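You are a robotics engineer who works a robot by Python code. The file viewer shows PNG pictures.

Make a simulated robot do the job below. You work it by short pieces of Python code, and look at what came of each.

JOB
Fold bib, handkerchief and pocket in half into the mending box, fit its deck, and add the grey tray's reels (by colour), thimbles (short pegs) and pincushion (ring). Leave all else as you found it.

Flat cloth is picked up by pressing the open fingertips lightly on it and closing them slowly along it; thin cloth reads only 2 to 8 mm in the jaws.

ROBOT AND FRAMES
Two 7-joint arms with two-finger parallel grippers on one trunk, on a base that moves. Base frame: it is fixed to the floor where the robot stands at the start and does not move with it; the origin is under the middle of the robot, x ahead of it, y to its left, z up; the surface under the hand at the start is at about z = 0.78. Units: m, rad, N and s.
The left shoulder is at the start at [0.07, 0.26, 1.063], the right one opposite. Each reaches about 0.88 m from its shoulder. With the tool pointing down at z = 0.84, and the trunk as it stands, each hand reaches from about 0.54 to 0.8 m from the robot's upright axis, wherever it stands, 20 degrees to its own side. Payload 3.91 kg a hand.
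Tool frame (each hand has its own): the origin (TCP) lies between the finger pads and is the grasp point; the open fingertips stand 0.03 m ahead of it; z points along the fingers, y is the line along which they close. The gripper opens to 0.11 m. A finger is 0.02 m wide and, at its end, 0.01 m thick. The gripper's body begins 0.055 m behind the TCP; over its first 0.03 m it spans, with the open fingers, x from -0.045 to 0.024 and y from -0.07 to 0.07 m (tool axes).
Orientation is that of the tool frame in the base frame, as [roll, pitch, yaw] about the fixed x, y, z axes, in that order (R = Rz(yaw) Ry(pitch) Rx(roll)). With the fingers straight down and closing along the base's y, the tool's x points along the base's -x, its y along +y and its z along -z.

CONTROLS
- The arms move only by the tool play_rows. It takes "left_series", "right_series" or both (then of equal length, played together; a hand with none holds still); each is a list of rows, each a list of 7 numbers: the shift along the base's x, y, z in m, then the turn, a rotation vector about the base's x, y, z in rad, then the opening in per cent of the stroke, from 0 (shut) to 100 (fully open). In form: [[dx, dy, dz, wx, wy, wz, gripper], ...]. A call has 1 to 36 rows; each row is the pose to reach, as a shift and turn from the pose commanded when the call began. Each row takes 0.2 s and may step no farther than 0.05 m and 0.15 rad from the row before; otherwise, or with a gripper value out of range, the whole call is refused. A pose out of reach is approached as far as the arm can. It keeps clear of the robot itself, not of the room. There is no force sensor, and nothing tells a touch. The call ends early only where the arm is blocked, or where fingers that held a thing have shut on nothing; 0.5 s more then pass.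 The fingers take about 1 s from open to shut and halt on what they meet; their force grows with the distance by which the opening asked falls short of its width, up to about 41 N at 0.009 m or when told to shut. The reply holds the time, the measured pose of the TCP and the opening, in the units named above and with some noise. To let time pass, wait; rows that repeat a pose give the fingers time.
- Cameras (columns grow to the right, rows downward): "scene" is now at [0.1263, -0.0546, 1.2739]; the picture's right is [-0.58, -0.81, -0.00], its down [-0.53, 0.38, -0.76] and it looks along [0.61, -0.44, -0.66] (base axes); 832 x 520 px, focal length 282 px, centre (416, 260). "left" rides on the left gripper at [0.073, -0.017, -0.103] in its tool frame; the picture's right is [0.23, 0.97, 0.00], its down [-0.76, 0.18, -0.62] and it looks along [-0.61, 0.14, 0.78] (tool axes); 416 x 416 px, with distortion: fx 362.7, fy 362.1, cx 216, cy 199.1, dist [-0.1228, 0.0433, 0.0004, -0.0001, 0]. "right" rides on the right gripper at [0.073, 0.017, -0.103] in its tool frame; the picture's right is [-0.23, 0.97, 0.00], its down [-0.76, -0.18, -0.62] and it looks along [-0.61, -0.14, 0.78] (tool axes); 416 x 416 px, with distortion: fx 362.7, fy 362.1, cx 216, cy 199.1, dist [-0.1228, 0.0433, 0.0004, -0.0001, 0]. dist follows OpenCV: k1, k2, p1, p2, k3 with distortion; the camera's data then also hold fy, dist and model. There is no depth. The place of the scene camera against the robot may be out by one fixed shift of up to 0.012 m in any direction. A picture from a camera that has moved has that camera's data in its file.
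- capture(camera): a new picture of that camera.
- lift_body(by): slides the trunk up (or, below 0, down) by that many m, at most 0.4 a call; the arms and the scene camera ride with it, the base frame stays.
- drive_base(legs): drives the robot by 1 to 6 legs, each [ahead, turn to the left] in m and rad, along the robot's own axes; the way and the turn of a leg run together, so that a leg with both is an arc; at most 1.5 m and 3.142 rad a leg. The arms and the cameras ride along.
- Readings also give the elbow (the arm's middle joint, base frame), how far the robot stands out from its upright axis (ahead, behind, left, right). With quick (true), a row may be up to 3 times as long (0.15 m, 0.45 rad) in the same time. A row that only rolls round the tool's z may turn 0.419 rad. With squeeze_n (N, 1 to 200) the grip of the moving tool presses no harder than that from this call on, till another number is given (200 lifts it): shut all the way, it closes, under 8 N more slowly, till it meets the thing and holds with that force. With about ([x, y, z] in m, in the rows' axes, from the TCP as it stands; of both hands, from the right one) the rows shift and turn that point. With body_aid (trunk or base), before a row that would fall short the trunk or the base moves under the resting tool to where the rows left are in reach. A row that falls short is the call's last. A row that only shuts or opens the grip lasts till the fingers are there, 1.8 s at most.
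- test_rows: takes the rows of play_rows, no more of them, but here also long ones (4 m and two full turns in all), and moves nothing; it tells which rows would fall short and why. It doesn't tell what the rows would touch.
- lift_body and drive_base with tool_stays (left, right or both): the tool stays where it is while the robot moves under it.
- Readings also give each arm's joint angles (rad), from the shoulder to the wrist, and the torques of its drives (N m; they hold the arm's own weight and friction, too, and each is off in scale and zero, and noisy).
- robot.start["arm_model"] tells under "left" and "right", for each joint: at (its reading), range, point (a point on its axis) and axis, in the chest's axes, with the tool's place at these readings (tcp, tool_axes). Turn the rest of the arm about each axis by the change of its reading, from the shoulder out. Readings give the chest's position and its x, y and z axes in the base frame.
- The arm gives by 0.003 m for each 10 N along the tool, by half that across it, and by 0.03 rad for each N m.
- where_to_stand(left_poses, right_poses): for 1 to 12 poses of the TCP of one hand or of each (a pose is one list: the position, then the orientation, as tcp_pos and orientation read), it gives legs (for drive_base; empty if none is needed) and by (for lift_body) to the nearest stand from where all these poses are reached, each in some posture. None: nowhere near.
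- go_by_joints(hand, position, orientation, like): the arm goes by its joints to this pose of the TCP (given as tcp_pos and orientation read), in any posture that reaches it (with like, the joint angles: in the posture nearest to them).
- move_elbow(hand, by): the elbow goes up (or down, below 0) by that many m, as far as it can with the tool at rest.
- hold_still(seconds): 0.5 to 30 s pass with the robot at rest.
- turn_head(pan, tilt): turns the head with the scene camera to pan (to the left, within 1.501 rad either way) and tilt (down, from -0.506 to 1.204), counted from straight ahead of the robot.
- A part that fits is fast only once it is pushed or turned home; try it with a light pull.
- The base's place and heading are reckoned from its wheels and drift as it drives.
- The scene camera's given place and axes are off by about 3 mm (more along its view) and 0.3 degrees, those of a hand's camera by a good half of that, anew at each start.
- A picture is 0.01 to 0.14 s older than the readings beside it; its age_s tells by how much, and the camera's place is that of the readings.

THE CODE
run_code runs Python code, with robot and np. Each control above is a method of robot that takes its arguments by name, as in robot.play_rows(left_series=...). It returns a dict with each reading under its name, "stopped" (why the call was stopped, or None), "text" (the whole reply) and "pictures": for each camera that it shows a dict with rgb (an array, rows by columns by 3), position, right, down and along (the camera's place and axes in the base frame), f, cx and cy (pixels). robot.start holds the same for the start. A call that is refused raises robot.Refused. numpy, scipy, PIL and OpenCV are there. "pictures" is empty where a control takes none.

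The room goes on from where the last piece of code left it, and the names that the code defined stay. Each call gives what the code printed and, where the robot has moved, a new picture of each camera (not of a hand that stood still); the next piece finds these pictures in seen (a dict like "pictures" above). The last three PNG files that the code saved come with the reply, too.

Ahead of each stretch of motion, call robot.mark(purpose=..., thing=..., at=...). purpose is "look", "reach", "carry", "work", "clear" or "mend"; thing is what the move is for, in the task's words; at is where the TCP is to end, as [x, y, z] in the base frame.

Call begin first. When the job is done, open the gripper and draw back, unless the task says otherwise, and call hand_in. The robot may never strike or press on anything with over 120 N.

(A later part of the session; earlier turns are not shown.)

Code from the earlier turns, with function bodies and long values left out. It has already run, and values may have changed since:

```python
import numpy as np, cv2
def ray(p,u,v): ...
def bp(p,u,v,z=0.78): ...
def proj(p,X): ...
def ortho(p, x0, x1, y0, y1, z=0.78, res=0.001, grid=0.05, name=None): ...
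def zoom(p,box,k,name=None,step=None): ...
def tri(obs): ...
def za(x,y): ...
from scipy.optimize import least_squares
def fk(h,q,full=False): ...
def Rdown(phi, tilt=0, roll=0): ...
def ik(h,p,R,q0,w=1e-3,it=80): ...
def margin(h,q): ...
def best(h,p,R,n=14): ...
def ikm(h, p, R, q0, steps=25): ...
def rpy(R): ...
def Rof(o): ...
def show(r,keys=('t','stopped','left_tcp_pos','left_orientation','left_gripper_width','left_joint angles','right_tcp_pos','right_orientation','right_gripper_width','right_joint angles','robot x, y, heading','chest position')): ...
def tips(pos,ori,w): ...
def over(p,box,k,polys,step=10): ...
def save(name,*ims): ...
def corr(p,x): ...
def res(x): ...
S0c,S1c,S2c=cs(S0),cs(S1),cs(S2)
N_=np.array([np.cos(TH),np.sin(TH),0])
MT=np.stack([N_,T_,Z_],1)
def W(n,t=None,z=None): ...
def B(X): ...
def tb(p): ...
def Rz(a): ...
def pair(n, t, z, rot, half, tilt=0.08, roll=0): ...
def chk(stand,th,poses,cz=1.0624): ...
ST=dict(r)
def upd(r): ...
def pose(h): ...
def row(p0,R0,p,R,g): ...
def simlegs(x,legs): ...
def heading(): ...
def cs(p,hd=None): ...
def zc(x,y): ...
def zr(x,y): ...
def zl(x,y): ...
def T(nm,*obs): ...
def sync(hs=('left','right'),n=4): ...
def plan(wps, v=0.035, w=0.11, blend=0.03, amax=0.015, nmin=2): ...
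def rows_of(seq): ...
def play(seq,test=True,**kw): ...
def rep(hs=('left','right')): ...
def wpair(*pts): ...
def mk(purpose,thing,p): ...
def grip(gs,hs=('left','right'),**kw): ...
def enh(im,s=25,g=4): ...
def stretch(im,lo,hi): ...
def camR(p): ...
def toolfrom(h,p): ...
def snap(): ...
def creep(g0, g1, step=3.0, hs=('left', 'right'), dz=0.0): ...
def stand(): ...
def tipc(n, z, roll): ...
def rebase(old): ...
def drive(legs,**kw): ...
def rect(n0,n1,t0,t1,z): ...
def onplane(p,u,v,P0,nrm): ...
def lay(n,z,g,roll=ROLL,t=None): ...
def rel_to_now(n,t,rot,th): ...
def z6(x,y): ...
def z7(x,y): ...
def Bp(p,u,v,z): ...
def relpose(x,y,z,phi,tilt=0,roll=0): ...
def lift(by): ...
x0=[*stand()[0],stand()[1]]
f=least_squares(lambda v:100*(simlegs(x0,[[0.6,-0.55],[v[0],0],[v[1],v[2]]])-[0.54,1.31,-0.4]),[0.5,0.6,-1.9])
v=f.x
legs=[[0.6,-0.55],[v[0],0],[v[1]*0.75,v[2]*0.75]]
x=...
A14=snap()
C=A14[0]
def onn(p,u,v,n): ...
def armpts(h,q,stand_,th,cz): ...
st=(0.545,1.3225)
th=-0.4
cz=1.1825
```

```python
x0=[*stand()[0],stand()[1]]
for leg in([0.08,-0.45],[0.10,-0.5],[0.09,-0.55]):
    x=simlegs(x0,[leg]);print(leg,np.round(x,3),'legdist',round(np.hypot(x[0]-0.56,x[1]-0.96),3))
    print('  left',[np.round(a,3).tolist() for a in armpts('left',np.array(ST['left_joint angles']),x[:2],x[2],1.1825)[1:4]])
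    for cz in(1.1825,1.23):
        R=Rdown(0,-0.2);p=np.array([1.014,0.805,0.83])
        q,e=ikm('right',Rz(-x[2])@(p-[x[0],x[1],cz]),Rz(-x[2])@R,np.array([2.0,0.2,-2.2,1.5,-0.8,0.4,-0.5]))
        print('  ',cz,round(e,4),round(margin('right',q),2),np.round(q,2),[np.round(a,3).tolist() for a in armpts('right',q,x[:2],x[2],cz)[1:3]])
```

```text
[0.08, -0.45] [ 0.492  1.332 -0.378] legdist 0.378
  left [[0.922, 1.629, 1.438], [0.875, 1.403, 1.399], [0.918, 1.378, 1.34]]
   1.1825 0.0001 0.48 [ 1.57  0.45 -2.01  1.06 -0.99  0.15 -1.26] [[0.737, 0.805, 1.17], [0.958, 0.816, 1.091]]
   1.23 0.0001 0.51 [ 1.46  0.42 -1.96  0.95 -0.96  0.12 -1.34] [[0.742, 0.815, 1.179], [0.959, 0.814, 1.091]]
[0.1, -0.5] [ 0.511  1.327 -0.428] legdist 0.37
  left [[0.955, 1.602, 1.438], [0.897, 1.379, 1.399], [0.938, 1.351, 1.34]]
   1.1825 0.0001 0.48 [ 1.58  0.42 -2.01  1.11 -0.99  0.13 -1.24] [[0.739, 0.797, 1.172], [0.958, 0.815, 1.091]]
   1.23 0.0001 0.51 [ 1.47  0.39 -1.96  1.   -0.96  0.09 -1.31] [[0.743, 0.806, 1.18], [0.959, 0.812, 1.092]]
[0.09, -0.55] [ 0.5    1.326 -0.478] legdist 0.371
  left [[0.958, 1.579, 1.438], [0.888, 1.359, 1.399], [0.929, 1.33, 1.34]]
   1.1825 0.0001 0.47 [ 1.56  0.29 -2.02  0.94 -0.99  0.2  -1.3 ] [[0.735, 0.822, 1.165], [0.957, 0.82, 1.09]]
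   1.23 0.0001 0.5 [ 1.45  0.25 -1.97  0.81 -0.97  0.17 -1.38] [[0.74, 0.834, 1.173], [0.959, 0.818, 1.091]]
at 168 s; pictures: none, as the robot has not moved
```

```python
r=drive([[0.09,-0.47]])
A15=snap();C=A15[0]
ortho(tb(C),0.8,1.2,0.55,1.05,z=0.795,res=0.0005,name='b.png')
print(np.round(B(ST['left_elbow']),3),np.round(B(ST['left_tcp_pos']),3),np.round(B(ST['right_tcp_pos']),3))
print('wall floor',Bp(C,300,420,0))
```

```text
stand [0.5027 1.3303] -0.4007
[0.94  1.616 1.438] [0.93  1.366 1.15 ] [0.793 0.99  1.15 ]
wall floor [1.302 1.299 0.   ]
at 170 s; pictures: scene, right, left, b.png
```

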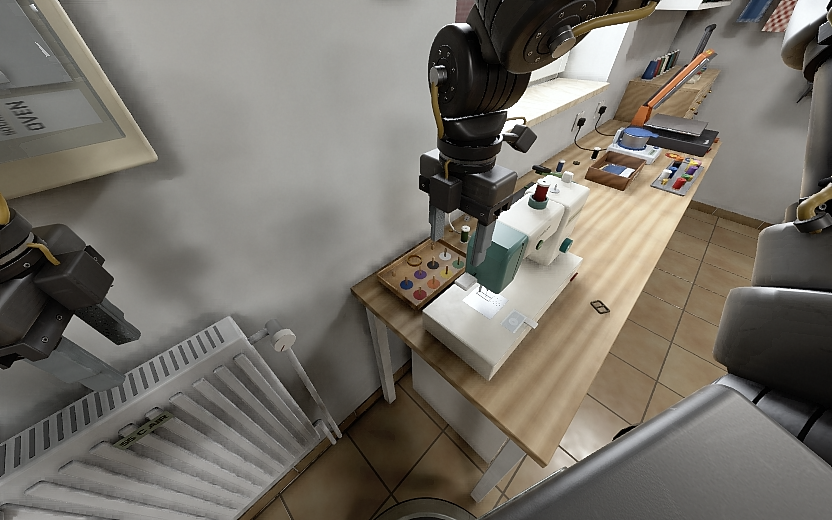

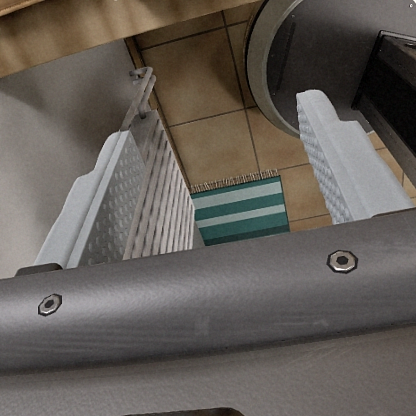

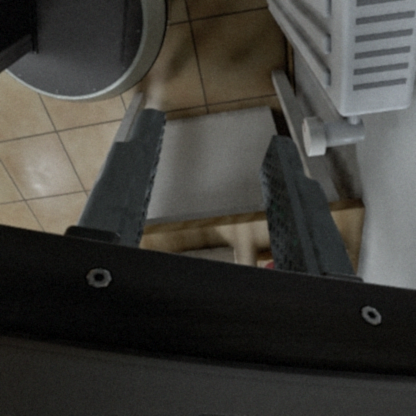

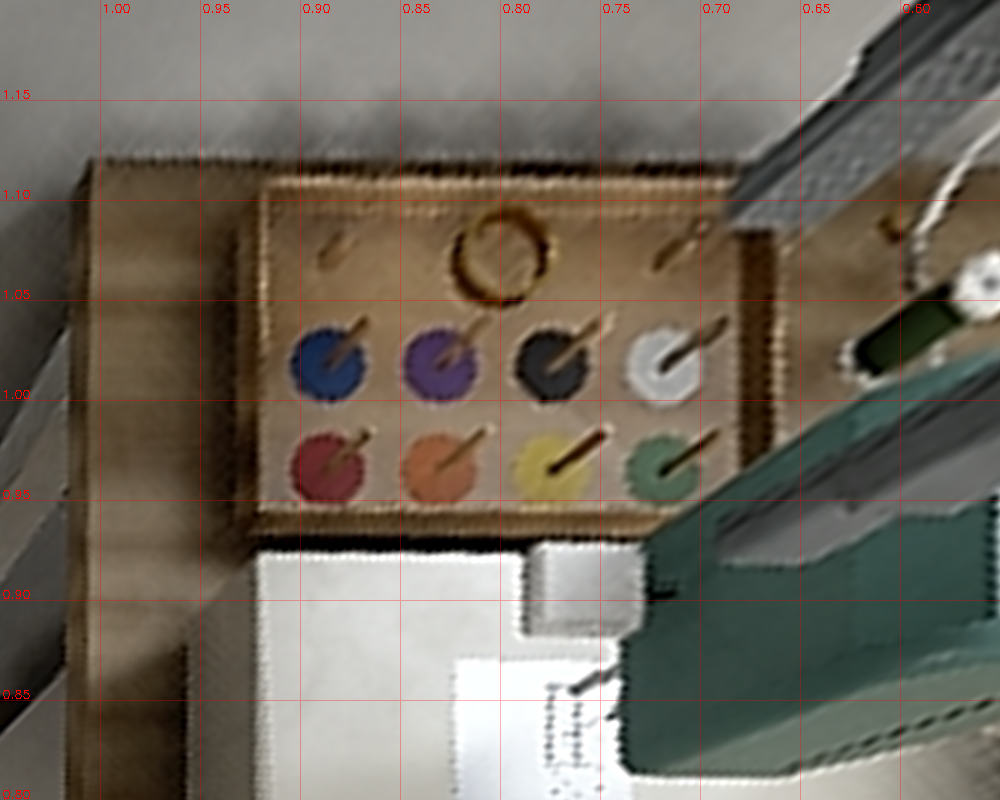

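```python
LEAN=-0.2
def P1(n,t,z,phi,g,lean=0,roll=0): return (W(n,t,z),MT@Rdown(phi,lean,roll),g)
mk('reach','deck',W(1.017,0.803,0.83))
seq=plan({'right':[P1(0.97,0.84,1.13,-0.2,72,LEAN),P1(0.995,0.803,1.04,0,72,LEAN),P1(1.0,0.803,0.96,0,72,LEAN)]},v=0.03,amax=0.008)
r=play(seq);rep(['right']);print(np.round(B(ST['right_elbow']),3))
D1=robot.capture(camera='right')['pictures']['right']
zoom(D1,(0,0,416,280),4,'a.png',20)
ortho(tb(D1),0.88,1.14,0.65,0.96,z=0.795,res=0.0003,name='b.png');
```

```text
right B [1.     0.8023 0.9595] err [ 0.  -0.7 -0.5] rot [-0.003  0.002  0.002] w 0.0787 q [1.894, 0.485, -2.154, 1.307, -1.038, 0.297, -1.105] tq [25.4, -1.19, 7.64, -3.53, 0.48, -0.15, -0.13]
[0.714 0.792 1.277]
at 175 s; pictures: scene, right, a.png, b.png
```

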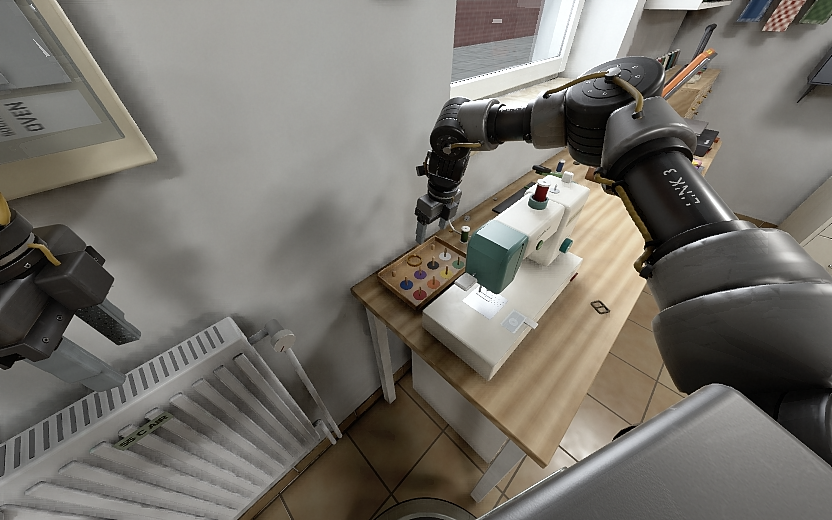

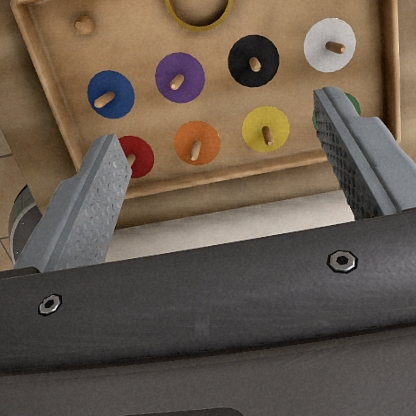

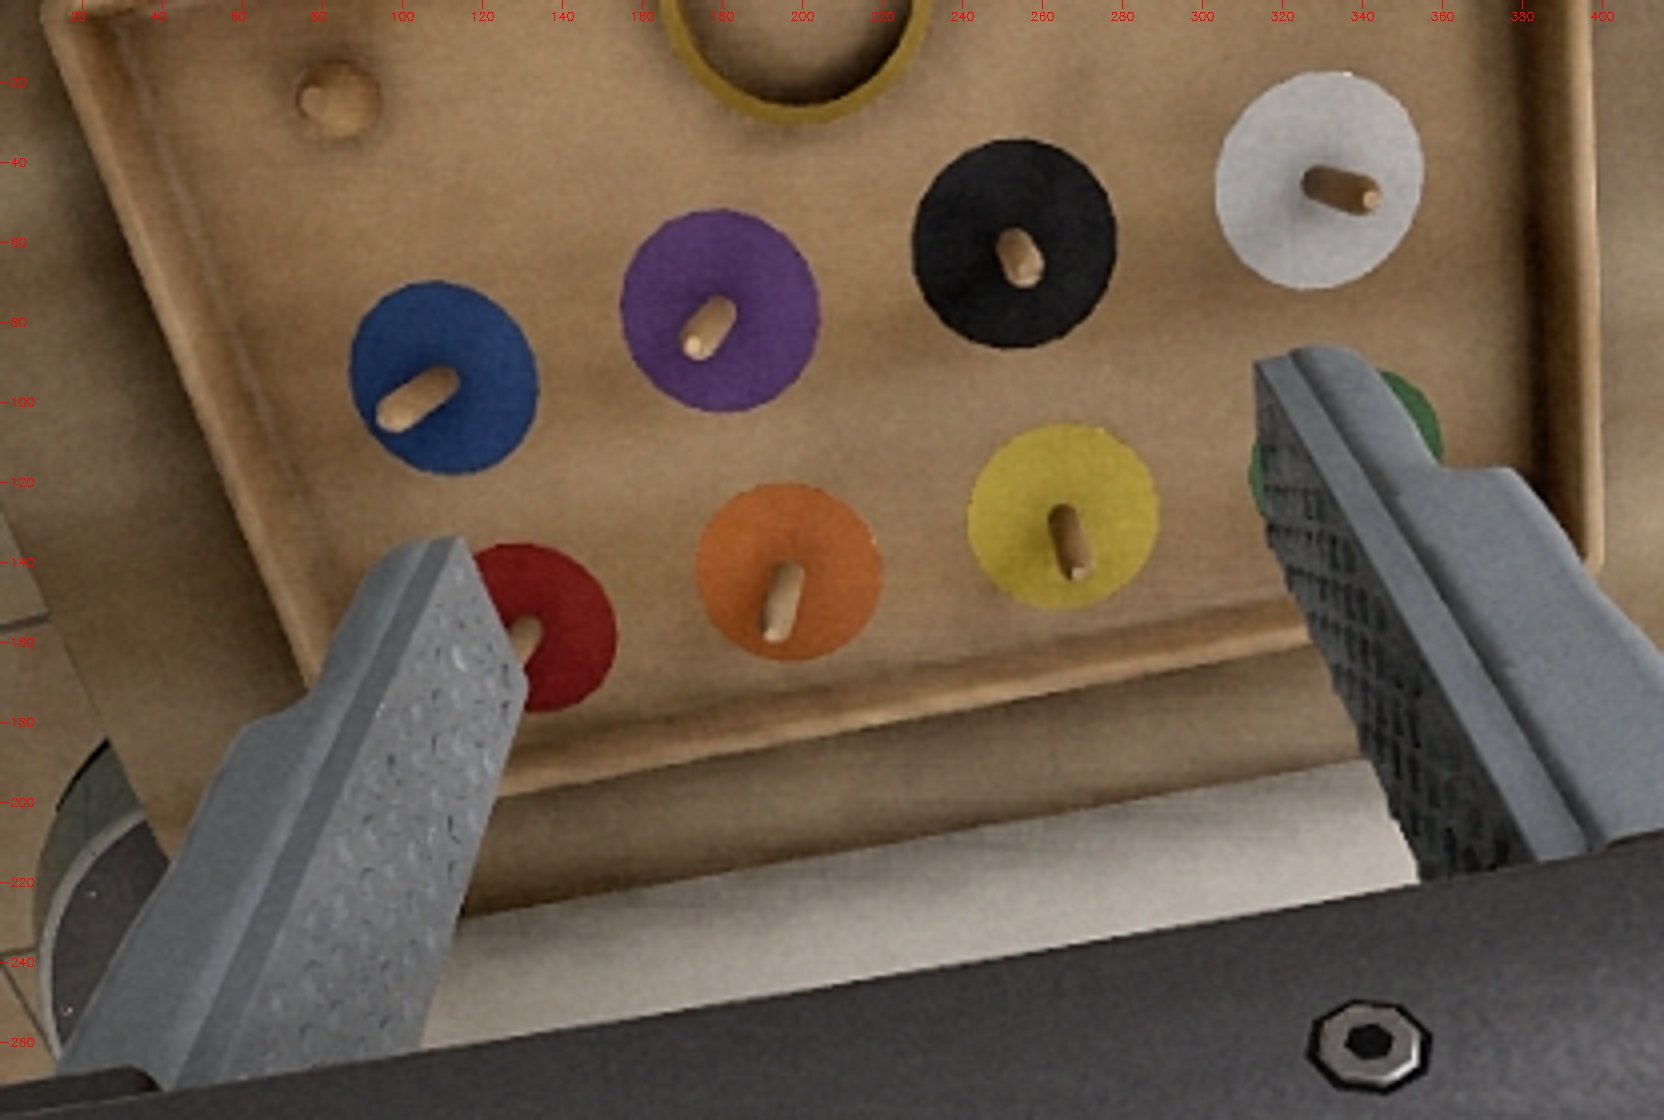

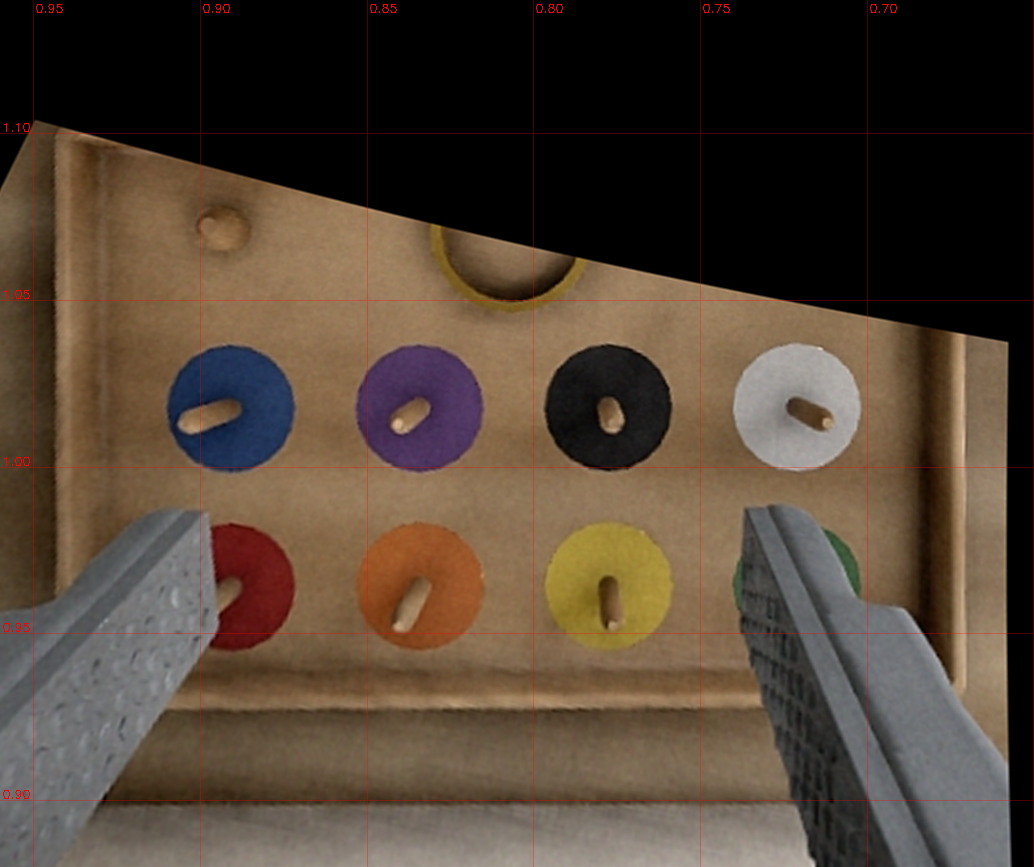

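```python
def zz(x,y): return (470+x/10-0.5,220+y/10-0.5)
discs={'blue':((444,377),(387,546)),'purple':((720,310),(555,504)),'black':((1014,243),(715,461)),'white':((1319,180),(866,420)),'orange':((789,571),(662,626)),'yellow':((1063,516),(828,580))}
for k,(a,b) in discs.items(): T(k,(D1,*zr(*a)),(A14[0],*zz(*b)))
tops={'blue':((389,420),(406,470)),'purple':((695,347),(577,425)),'black':((1026,276),(741,382)),'white':((1372,199),(900,342)),'orange':((772,634),(692,550)),'yellow':((1079,574),(860,503))}
for k,(a,b) in tops.items(): T(k+' top',(D1,*zr(*a)),(A14[0],*zz(*b)))
T('rim NR',(D1,*zr(1595,560)),(C,*proj(C,W(0.94,0.675,0.808))))
T('rim FL',(D1,*zr(52,12)),(C,377.5,273.5))
T('thimble peg',(D1,*zr(345,100)),(A14[0],*zz(288,425)));T('thimble peg top',(D1,*zr(313,98)),(A14[0],*zz(298,385)))
zoom(C,(365,225,485,320),12,'a.png',10);
```

```text
blue [1.0169 0.8895 0.7946] [[1.8, 1.2], [-0.5, -0.3]]
purple [1.0166 0.8328 0.7941] [[2.3, 1.6], [-0.7, -0.3]]
black [1.0168 0.7761 0.7936] [[2.3, 1.6], [-0.7, -0.2]]
white [1.0173 0.7194 0.7926] [[1.5, 1.0], [-0.5, -0.0]]
orange [0.9638 0.8329 0.7944] [[1.4, 0.9], [-0.5, -0.1]]
yellow [0.9637 0.7764 0.7941] [[1.5, 1.0], [-0.5, -0.1]]
blue top [1.0163 0.8908 0.826 ] [[1.0, 0.6], [-0.2, -0.1]]
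purple top [1.0163 0.834  0.8264] [[1.0, 0.7], [-0.3, -0.1]]
black top [1.0161 0.7773 0.8264] [[0.6, 0.4], [-0.2, -0.0]]
white top [1.017  0.7193 0.8248] [[0.6, 0.4], [-0.2, -0.0]]
orange top [0.9628 0.8339 0.8264] [[0.9, 0.5], [-0.3, -0.1]]
yellow top [0.9631 0.7772 0.8262] [[0.4, 0.2], [-0.1, -0.0]]
rim NR [0.9399 0.6768 0.8086] [[1.2, 0.6], [-0.3, 0.2]]
rim FL [1.0938 0.9276 0.8157] [[3.7, 2.8], [-0.9, -0.4]]
thimble peg [1.07   0.8907 0.7961] [[1.5, 1.1], [-0.3, -0.2]]
thimble peg top [1.0707 0.8903 0.8119] [[1.4, 1.0], [-0.3, -0.2]]
at 175 s; pictures: a.png
```

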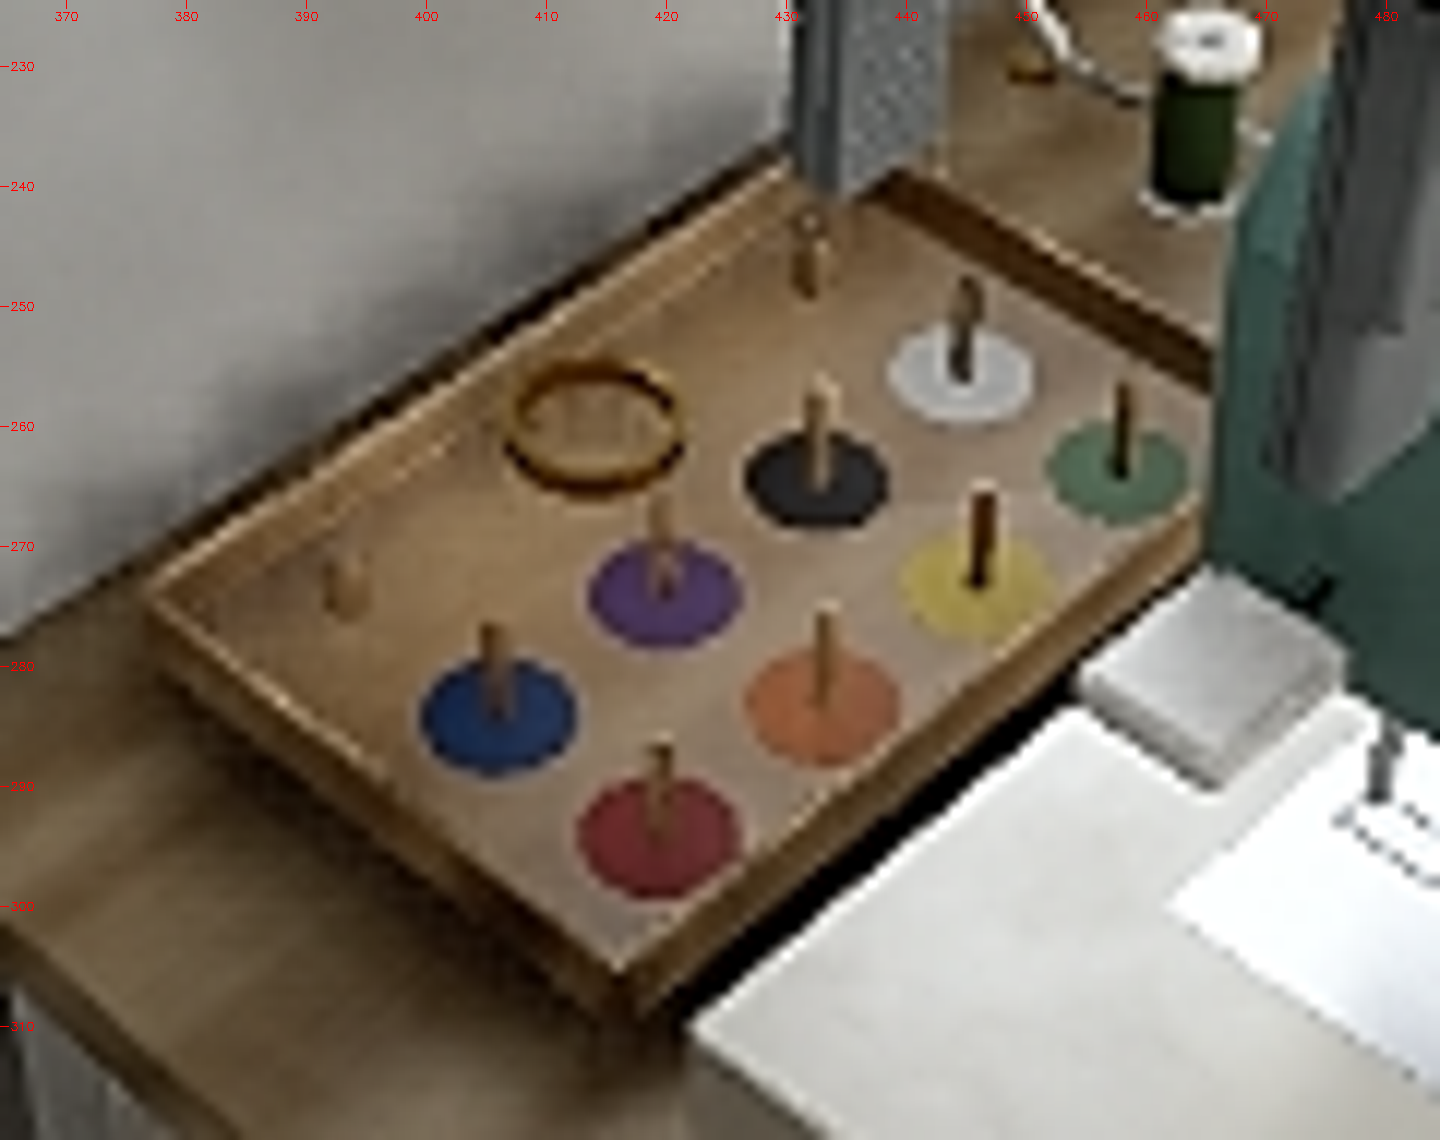

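```python
r=upd(robot.move_elbow(hand='right',by=0.035));print(r['stopped'],np.round(B(ST['right_elbow']),3),ST['right_joint angles'])
DN,DT=1.013,0.8055
seq=plan({'right':[P1(DN-0.002,DT,0.90,0,72,LEAN),P1(DN,DT,0.866,0,72,LEAN)]},v=0.02,amax=0.006)
r=play(seq);rep(['right']);print(np.round(B(ST['right_elbow']),3))
D2=robot.capture(camera='right')['pictures']['right']
zoom(D2,(0,0,416,280),4,'a.png',20)
ortho(tb(D2),0.92,1.08,0.70,0.92,z=0.794,res=0.0002,grid=0.02,name='b.png');
zoom(seen['scene'],(380,80,660,330),5,'c.png');
```

```text
None [0.719 0.811 1.311] [2.007, 0.412, -2.443, 1.361, -0.782, 0.412, -0.955]
right B [1.0136 0.8046 0.8658] err [ 0.6 -0.9 -0.2] rot [-0.003  0.002  0.001] w 0.0787 q [1.723, 0.426, -2.208, 1.192, -0.888, 0.246, -1.114] tq [26.1, -0.85, 6.36, -3.17, 0.56, -0.06, -0.09]
[0.739 0.802 1.218]
at 178 s; pictures: scene, right, a.png, b.png, c.png
```

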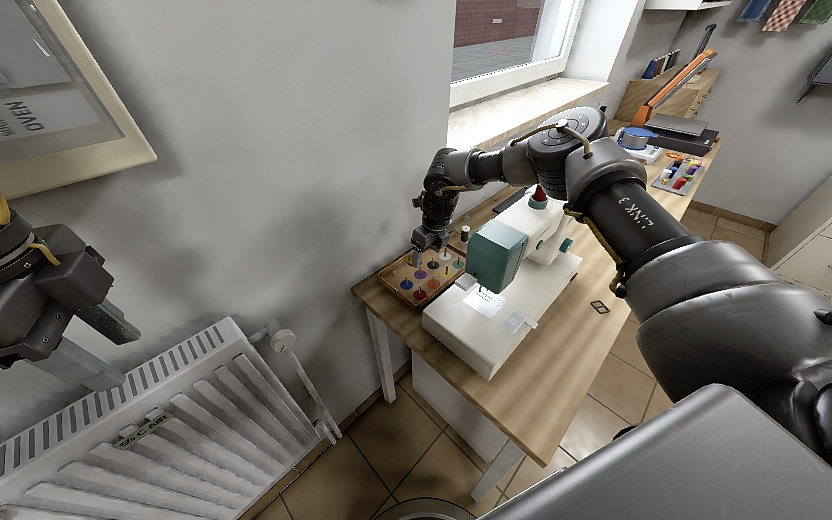

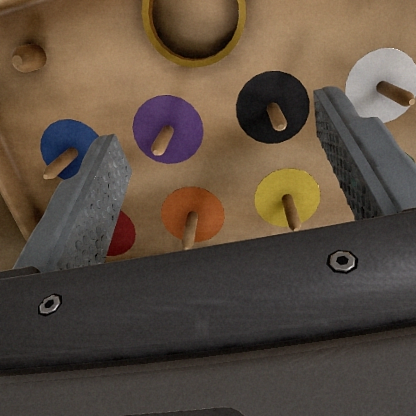

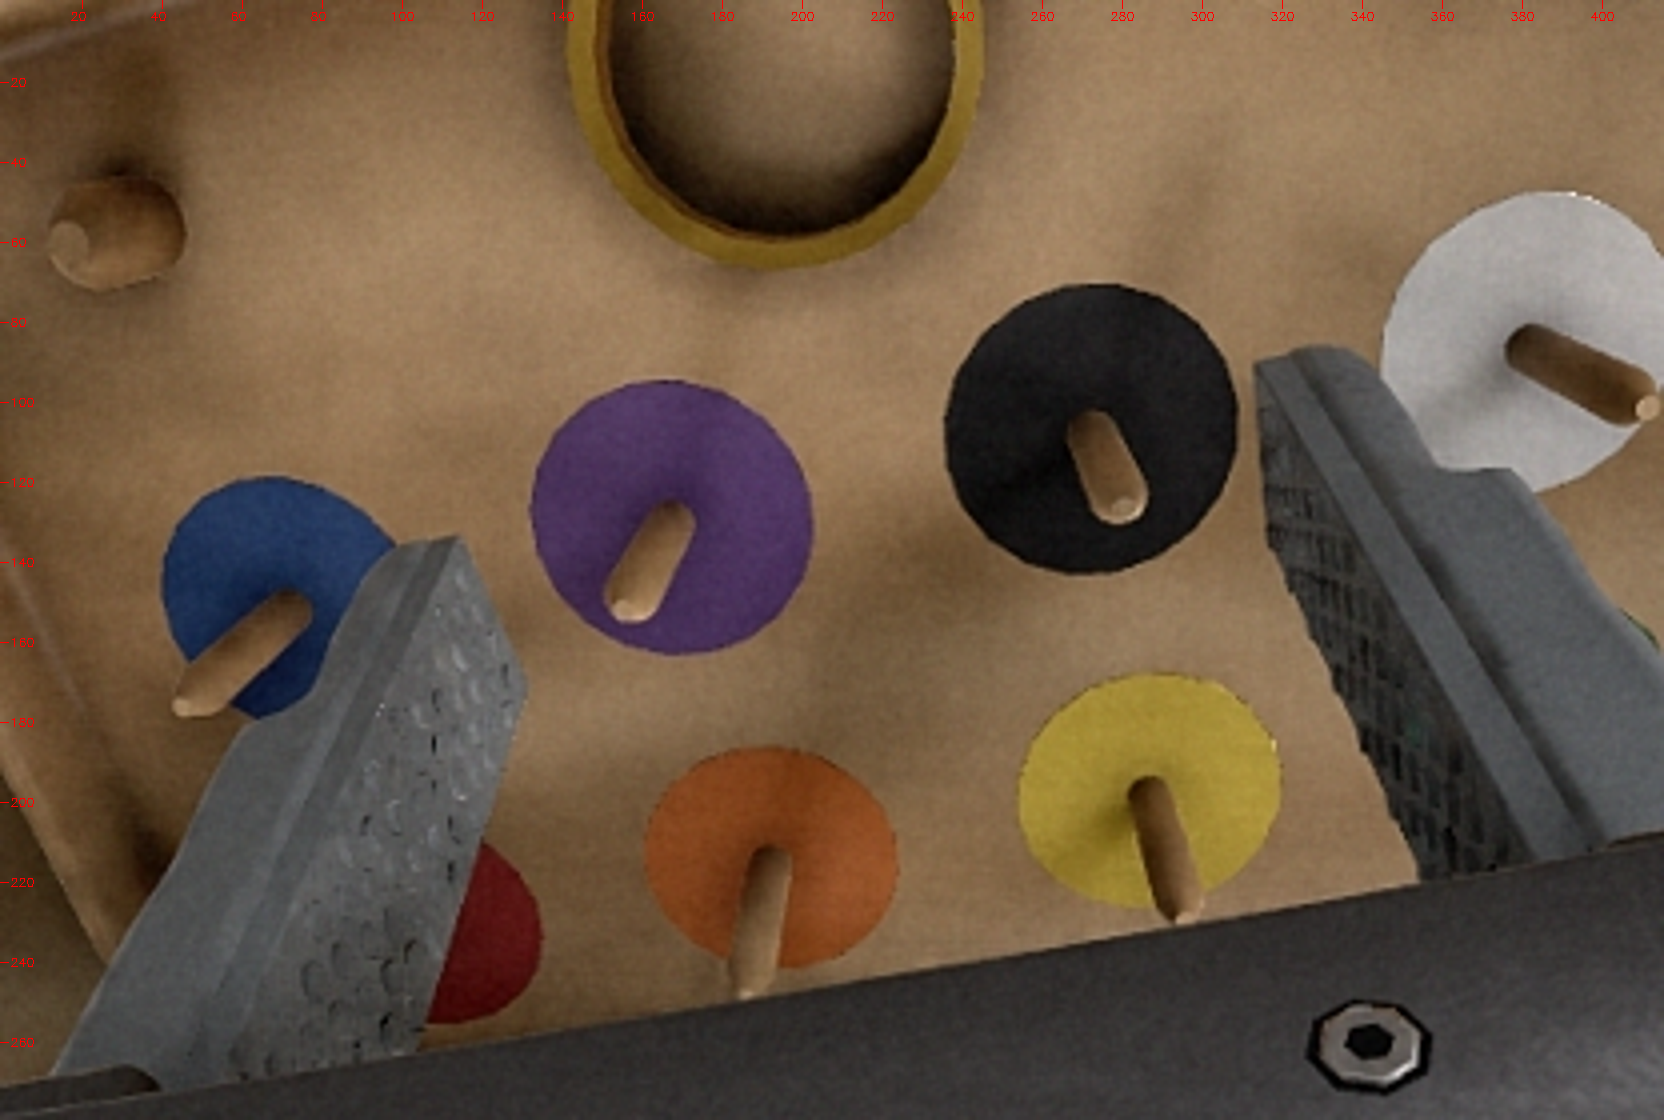

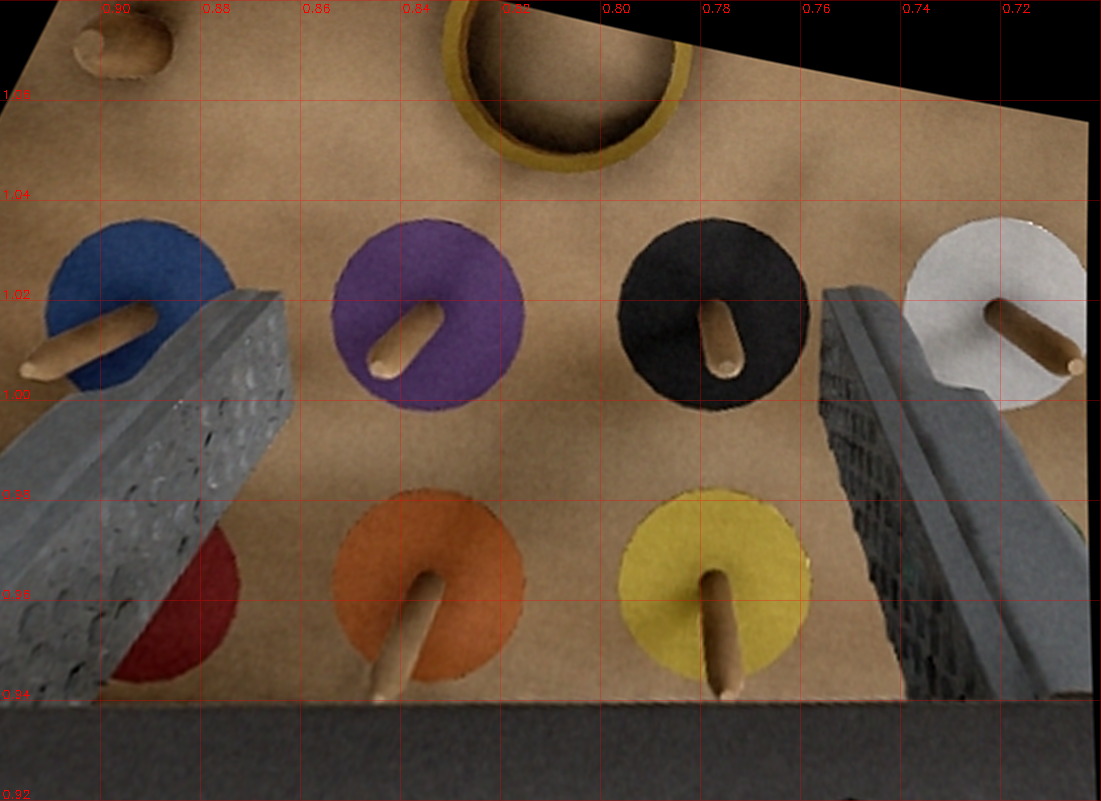

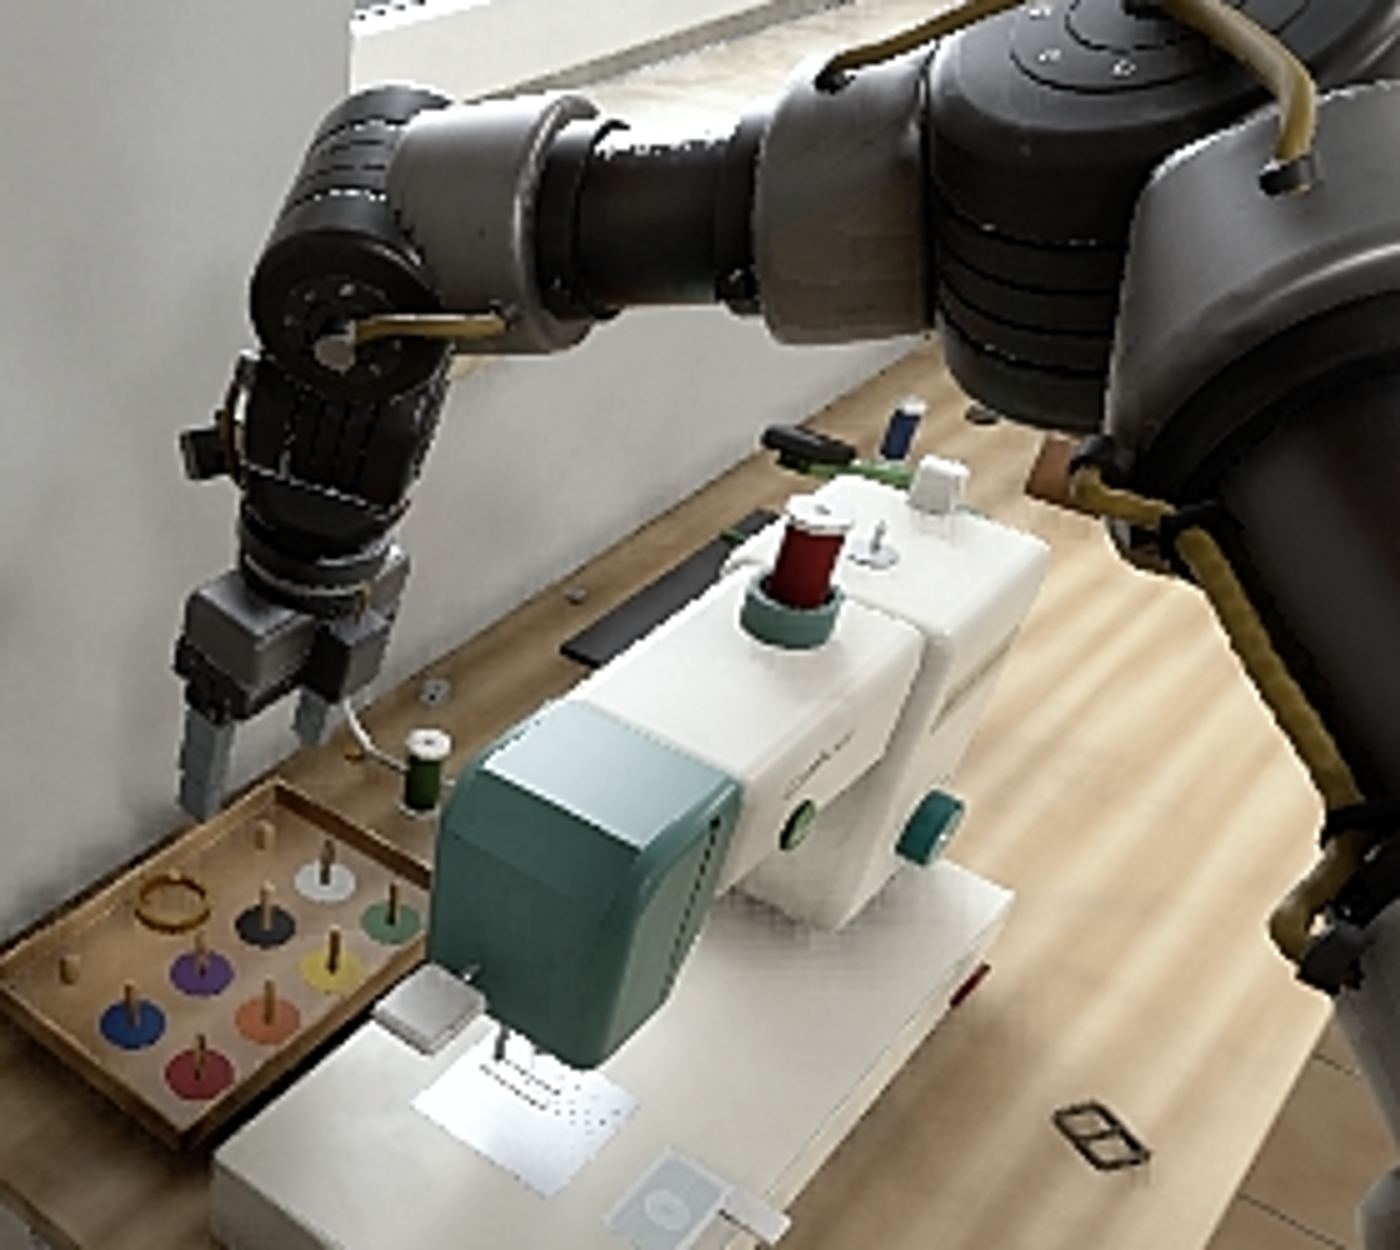

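```python
r=play(plan({'right':[P1(DN-0.0005,DT+0.0008,0.8305,0,72,LEAN)]},v=0.01,amax=0.004));rep(['right']);print(np.round(B(ST['right_elbow']),3))
r=grip([0],['right'],squeeze_n=25);rep(['right'])
D3=robot.capture(camera='right')['pictures']['right']
zoom(D3,(0,0,416,280),4,'a.png',20)
tp,Rt=toolfrom('right',D2)
for sg,o in((-1,[(113.8,133.7),(131.5,171)]),(1,[(313.3,90),(316.5,136)])):
    for x,uv in zip((0.01,-0.01),o): print(np.round(proj(D2,tp+Rt@np.array([x,sg*0.0787/2,0.03])),1),uv)
```

```text
right B [1.0131 0.8056 0.8306] err [ 0.6 -0.7  0.1] rot [-0.003  0.002  0.002] w 0.0787 q [1.627, 0.424, -2.143, 1.134, -0.895, 0.192, -1.168] tq [26.56, -0.51, 6.4, -2.77, 0.51, -0.08, -0.07]
[0.742 0.803 1.187]
right B [1.0128 0.8061 0.8301] err [ 0.3 -0.2 -0.4] rot [-0.003  0.002  0.001] w 0.0617 q [1.627, 0.424, -2.143, 1.136, -0.895, 0.19, -1.166] tq [26.57, -0.06, 6.35, -2.48, 0.55, -0.19, -0.03]
[117.9 136.3] (113.8, 133.7)
[134.6 174.4] (131.5, 171)
[306.3  96.4] (313.3, 90)
[310.2 140. ] (316.5, 136)
at 181 s; pictures: scene, right, a.png
```

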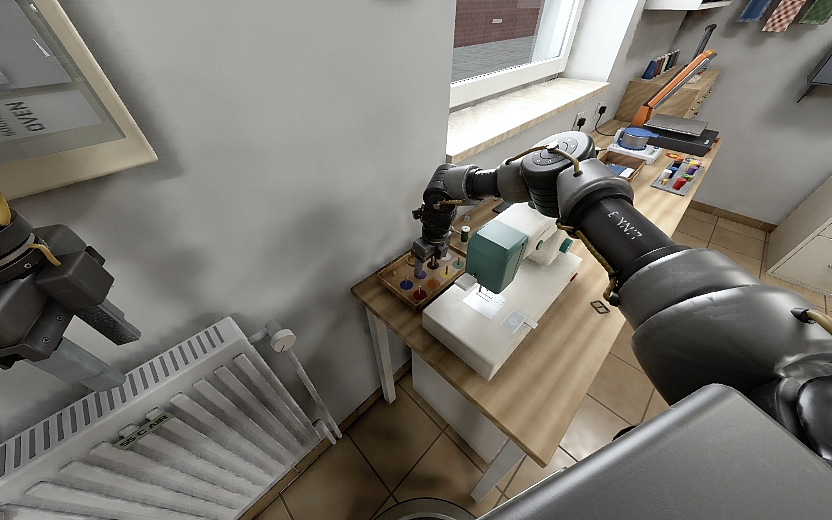

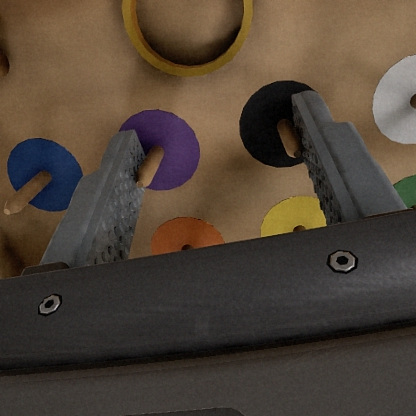

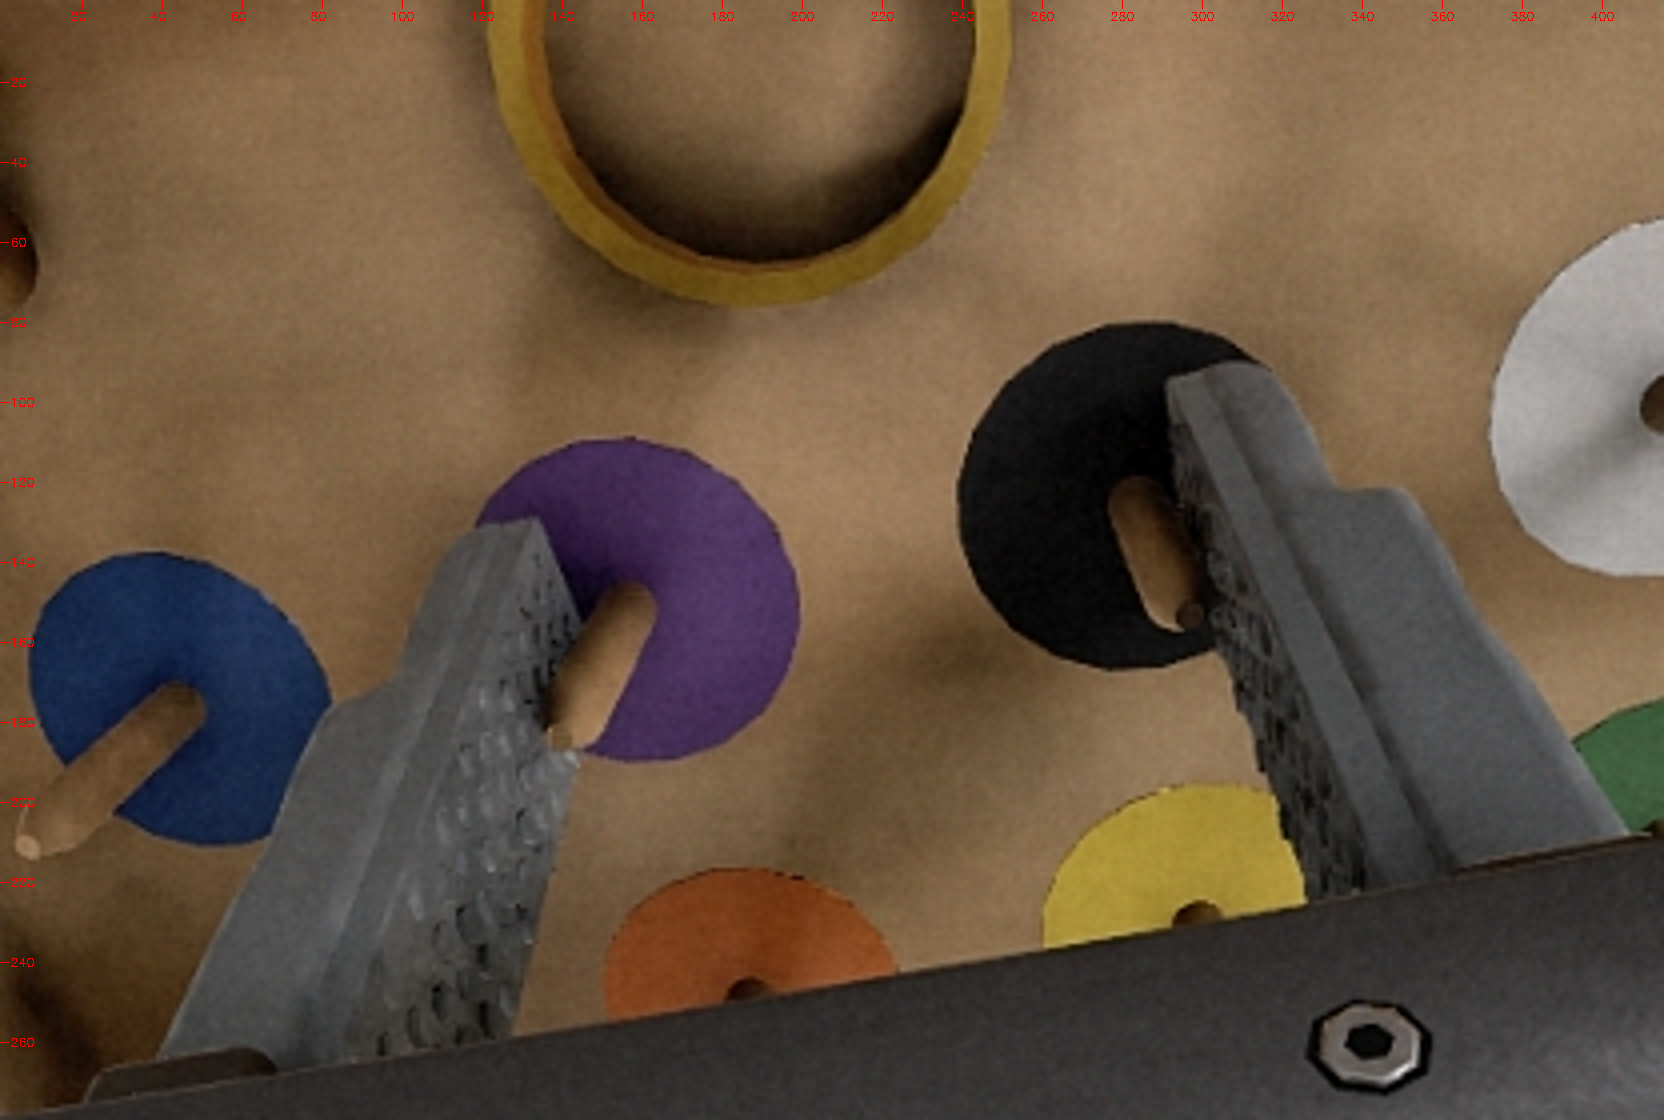

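```python
mk('carry','deck',W(1.008,0.81,0.96))
r=play(plan({'right':[P1(DN-0.0005,DT+0.0008,0.87,0,0,LEAN),P1(1.008,0.815,0.95,0,0,LEAN)]},v=0.018,amax=0.004));rep(['right'])
D4=robot.capture(camera='right')['pictures']['right'];C4=cs(robot.capture(camera='scene')['pictures']['scene'])
save('a.png',(0.5*zoom(D4,(0,0,416,280),3)+0.5*zoom(D3,(0,0,416,280),3)).astype(np.uint8))
zoom(C4,(355,170,495,280),10,'c.png',10);
```

```text
right B [1.0084 0.8139 0.9496] err [ 0.4 -1.1 -0.4] rot [-0.003  0.002  0.001] w 0.0617 q [1.843, 0.468, -2.082, 1.278, -1.08, 0.257, -1.119] tq [27.23, -0.52, 8.2, -3.45, 0.66, -0.12, -0.14]
at 184 s; pictures: scene, right, a.png, c.png
```

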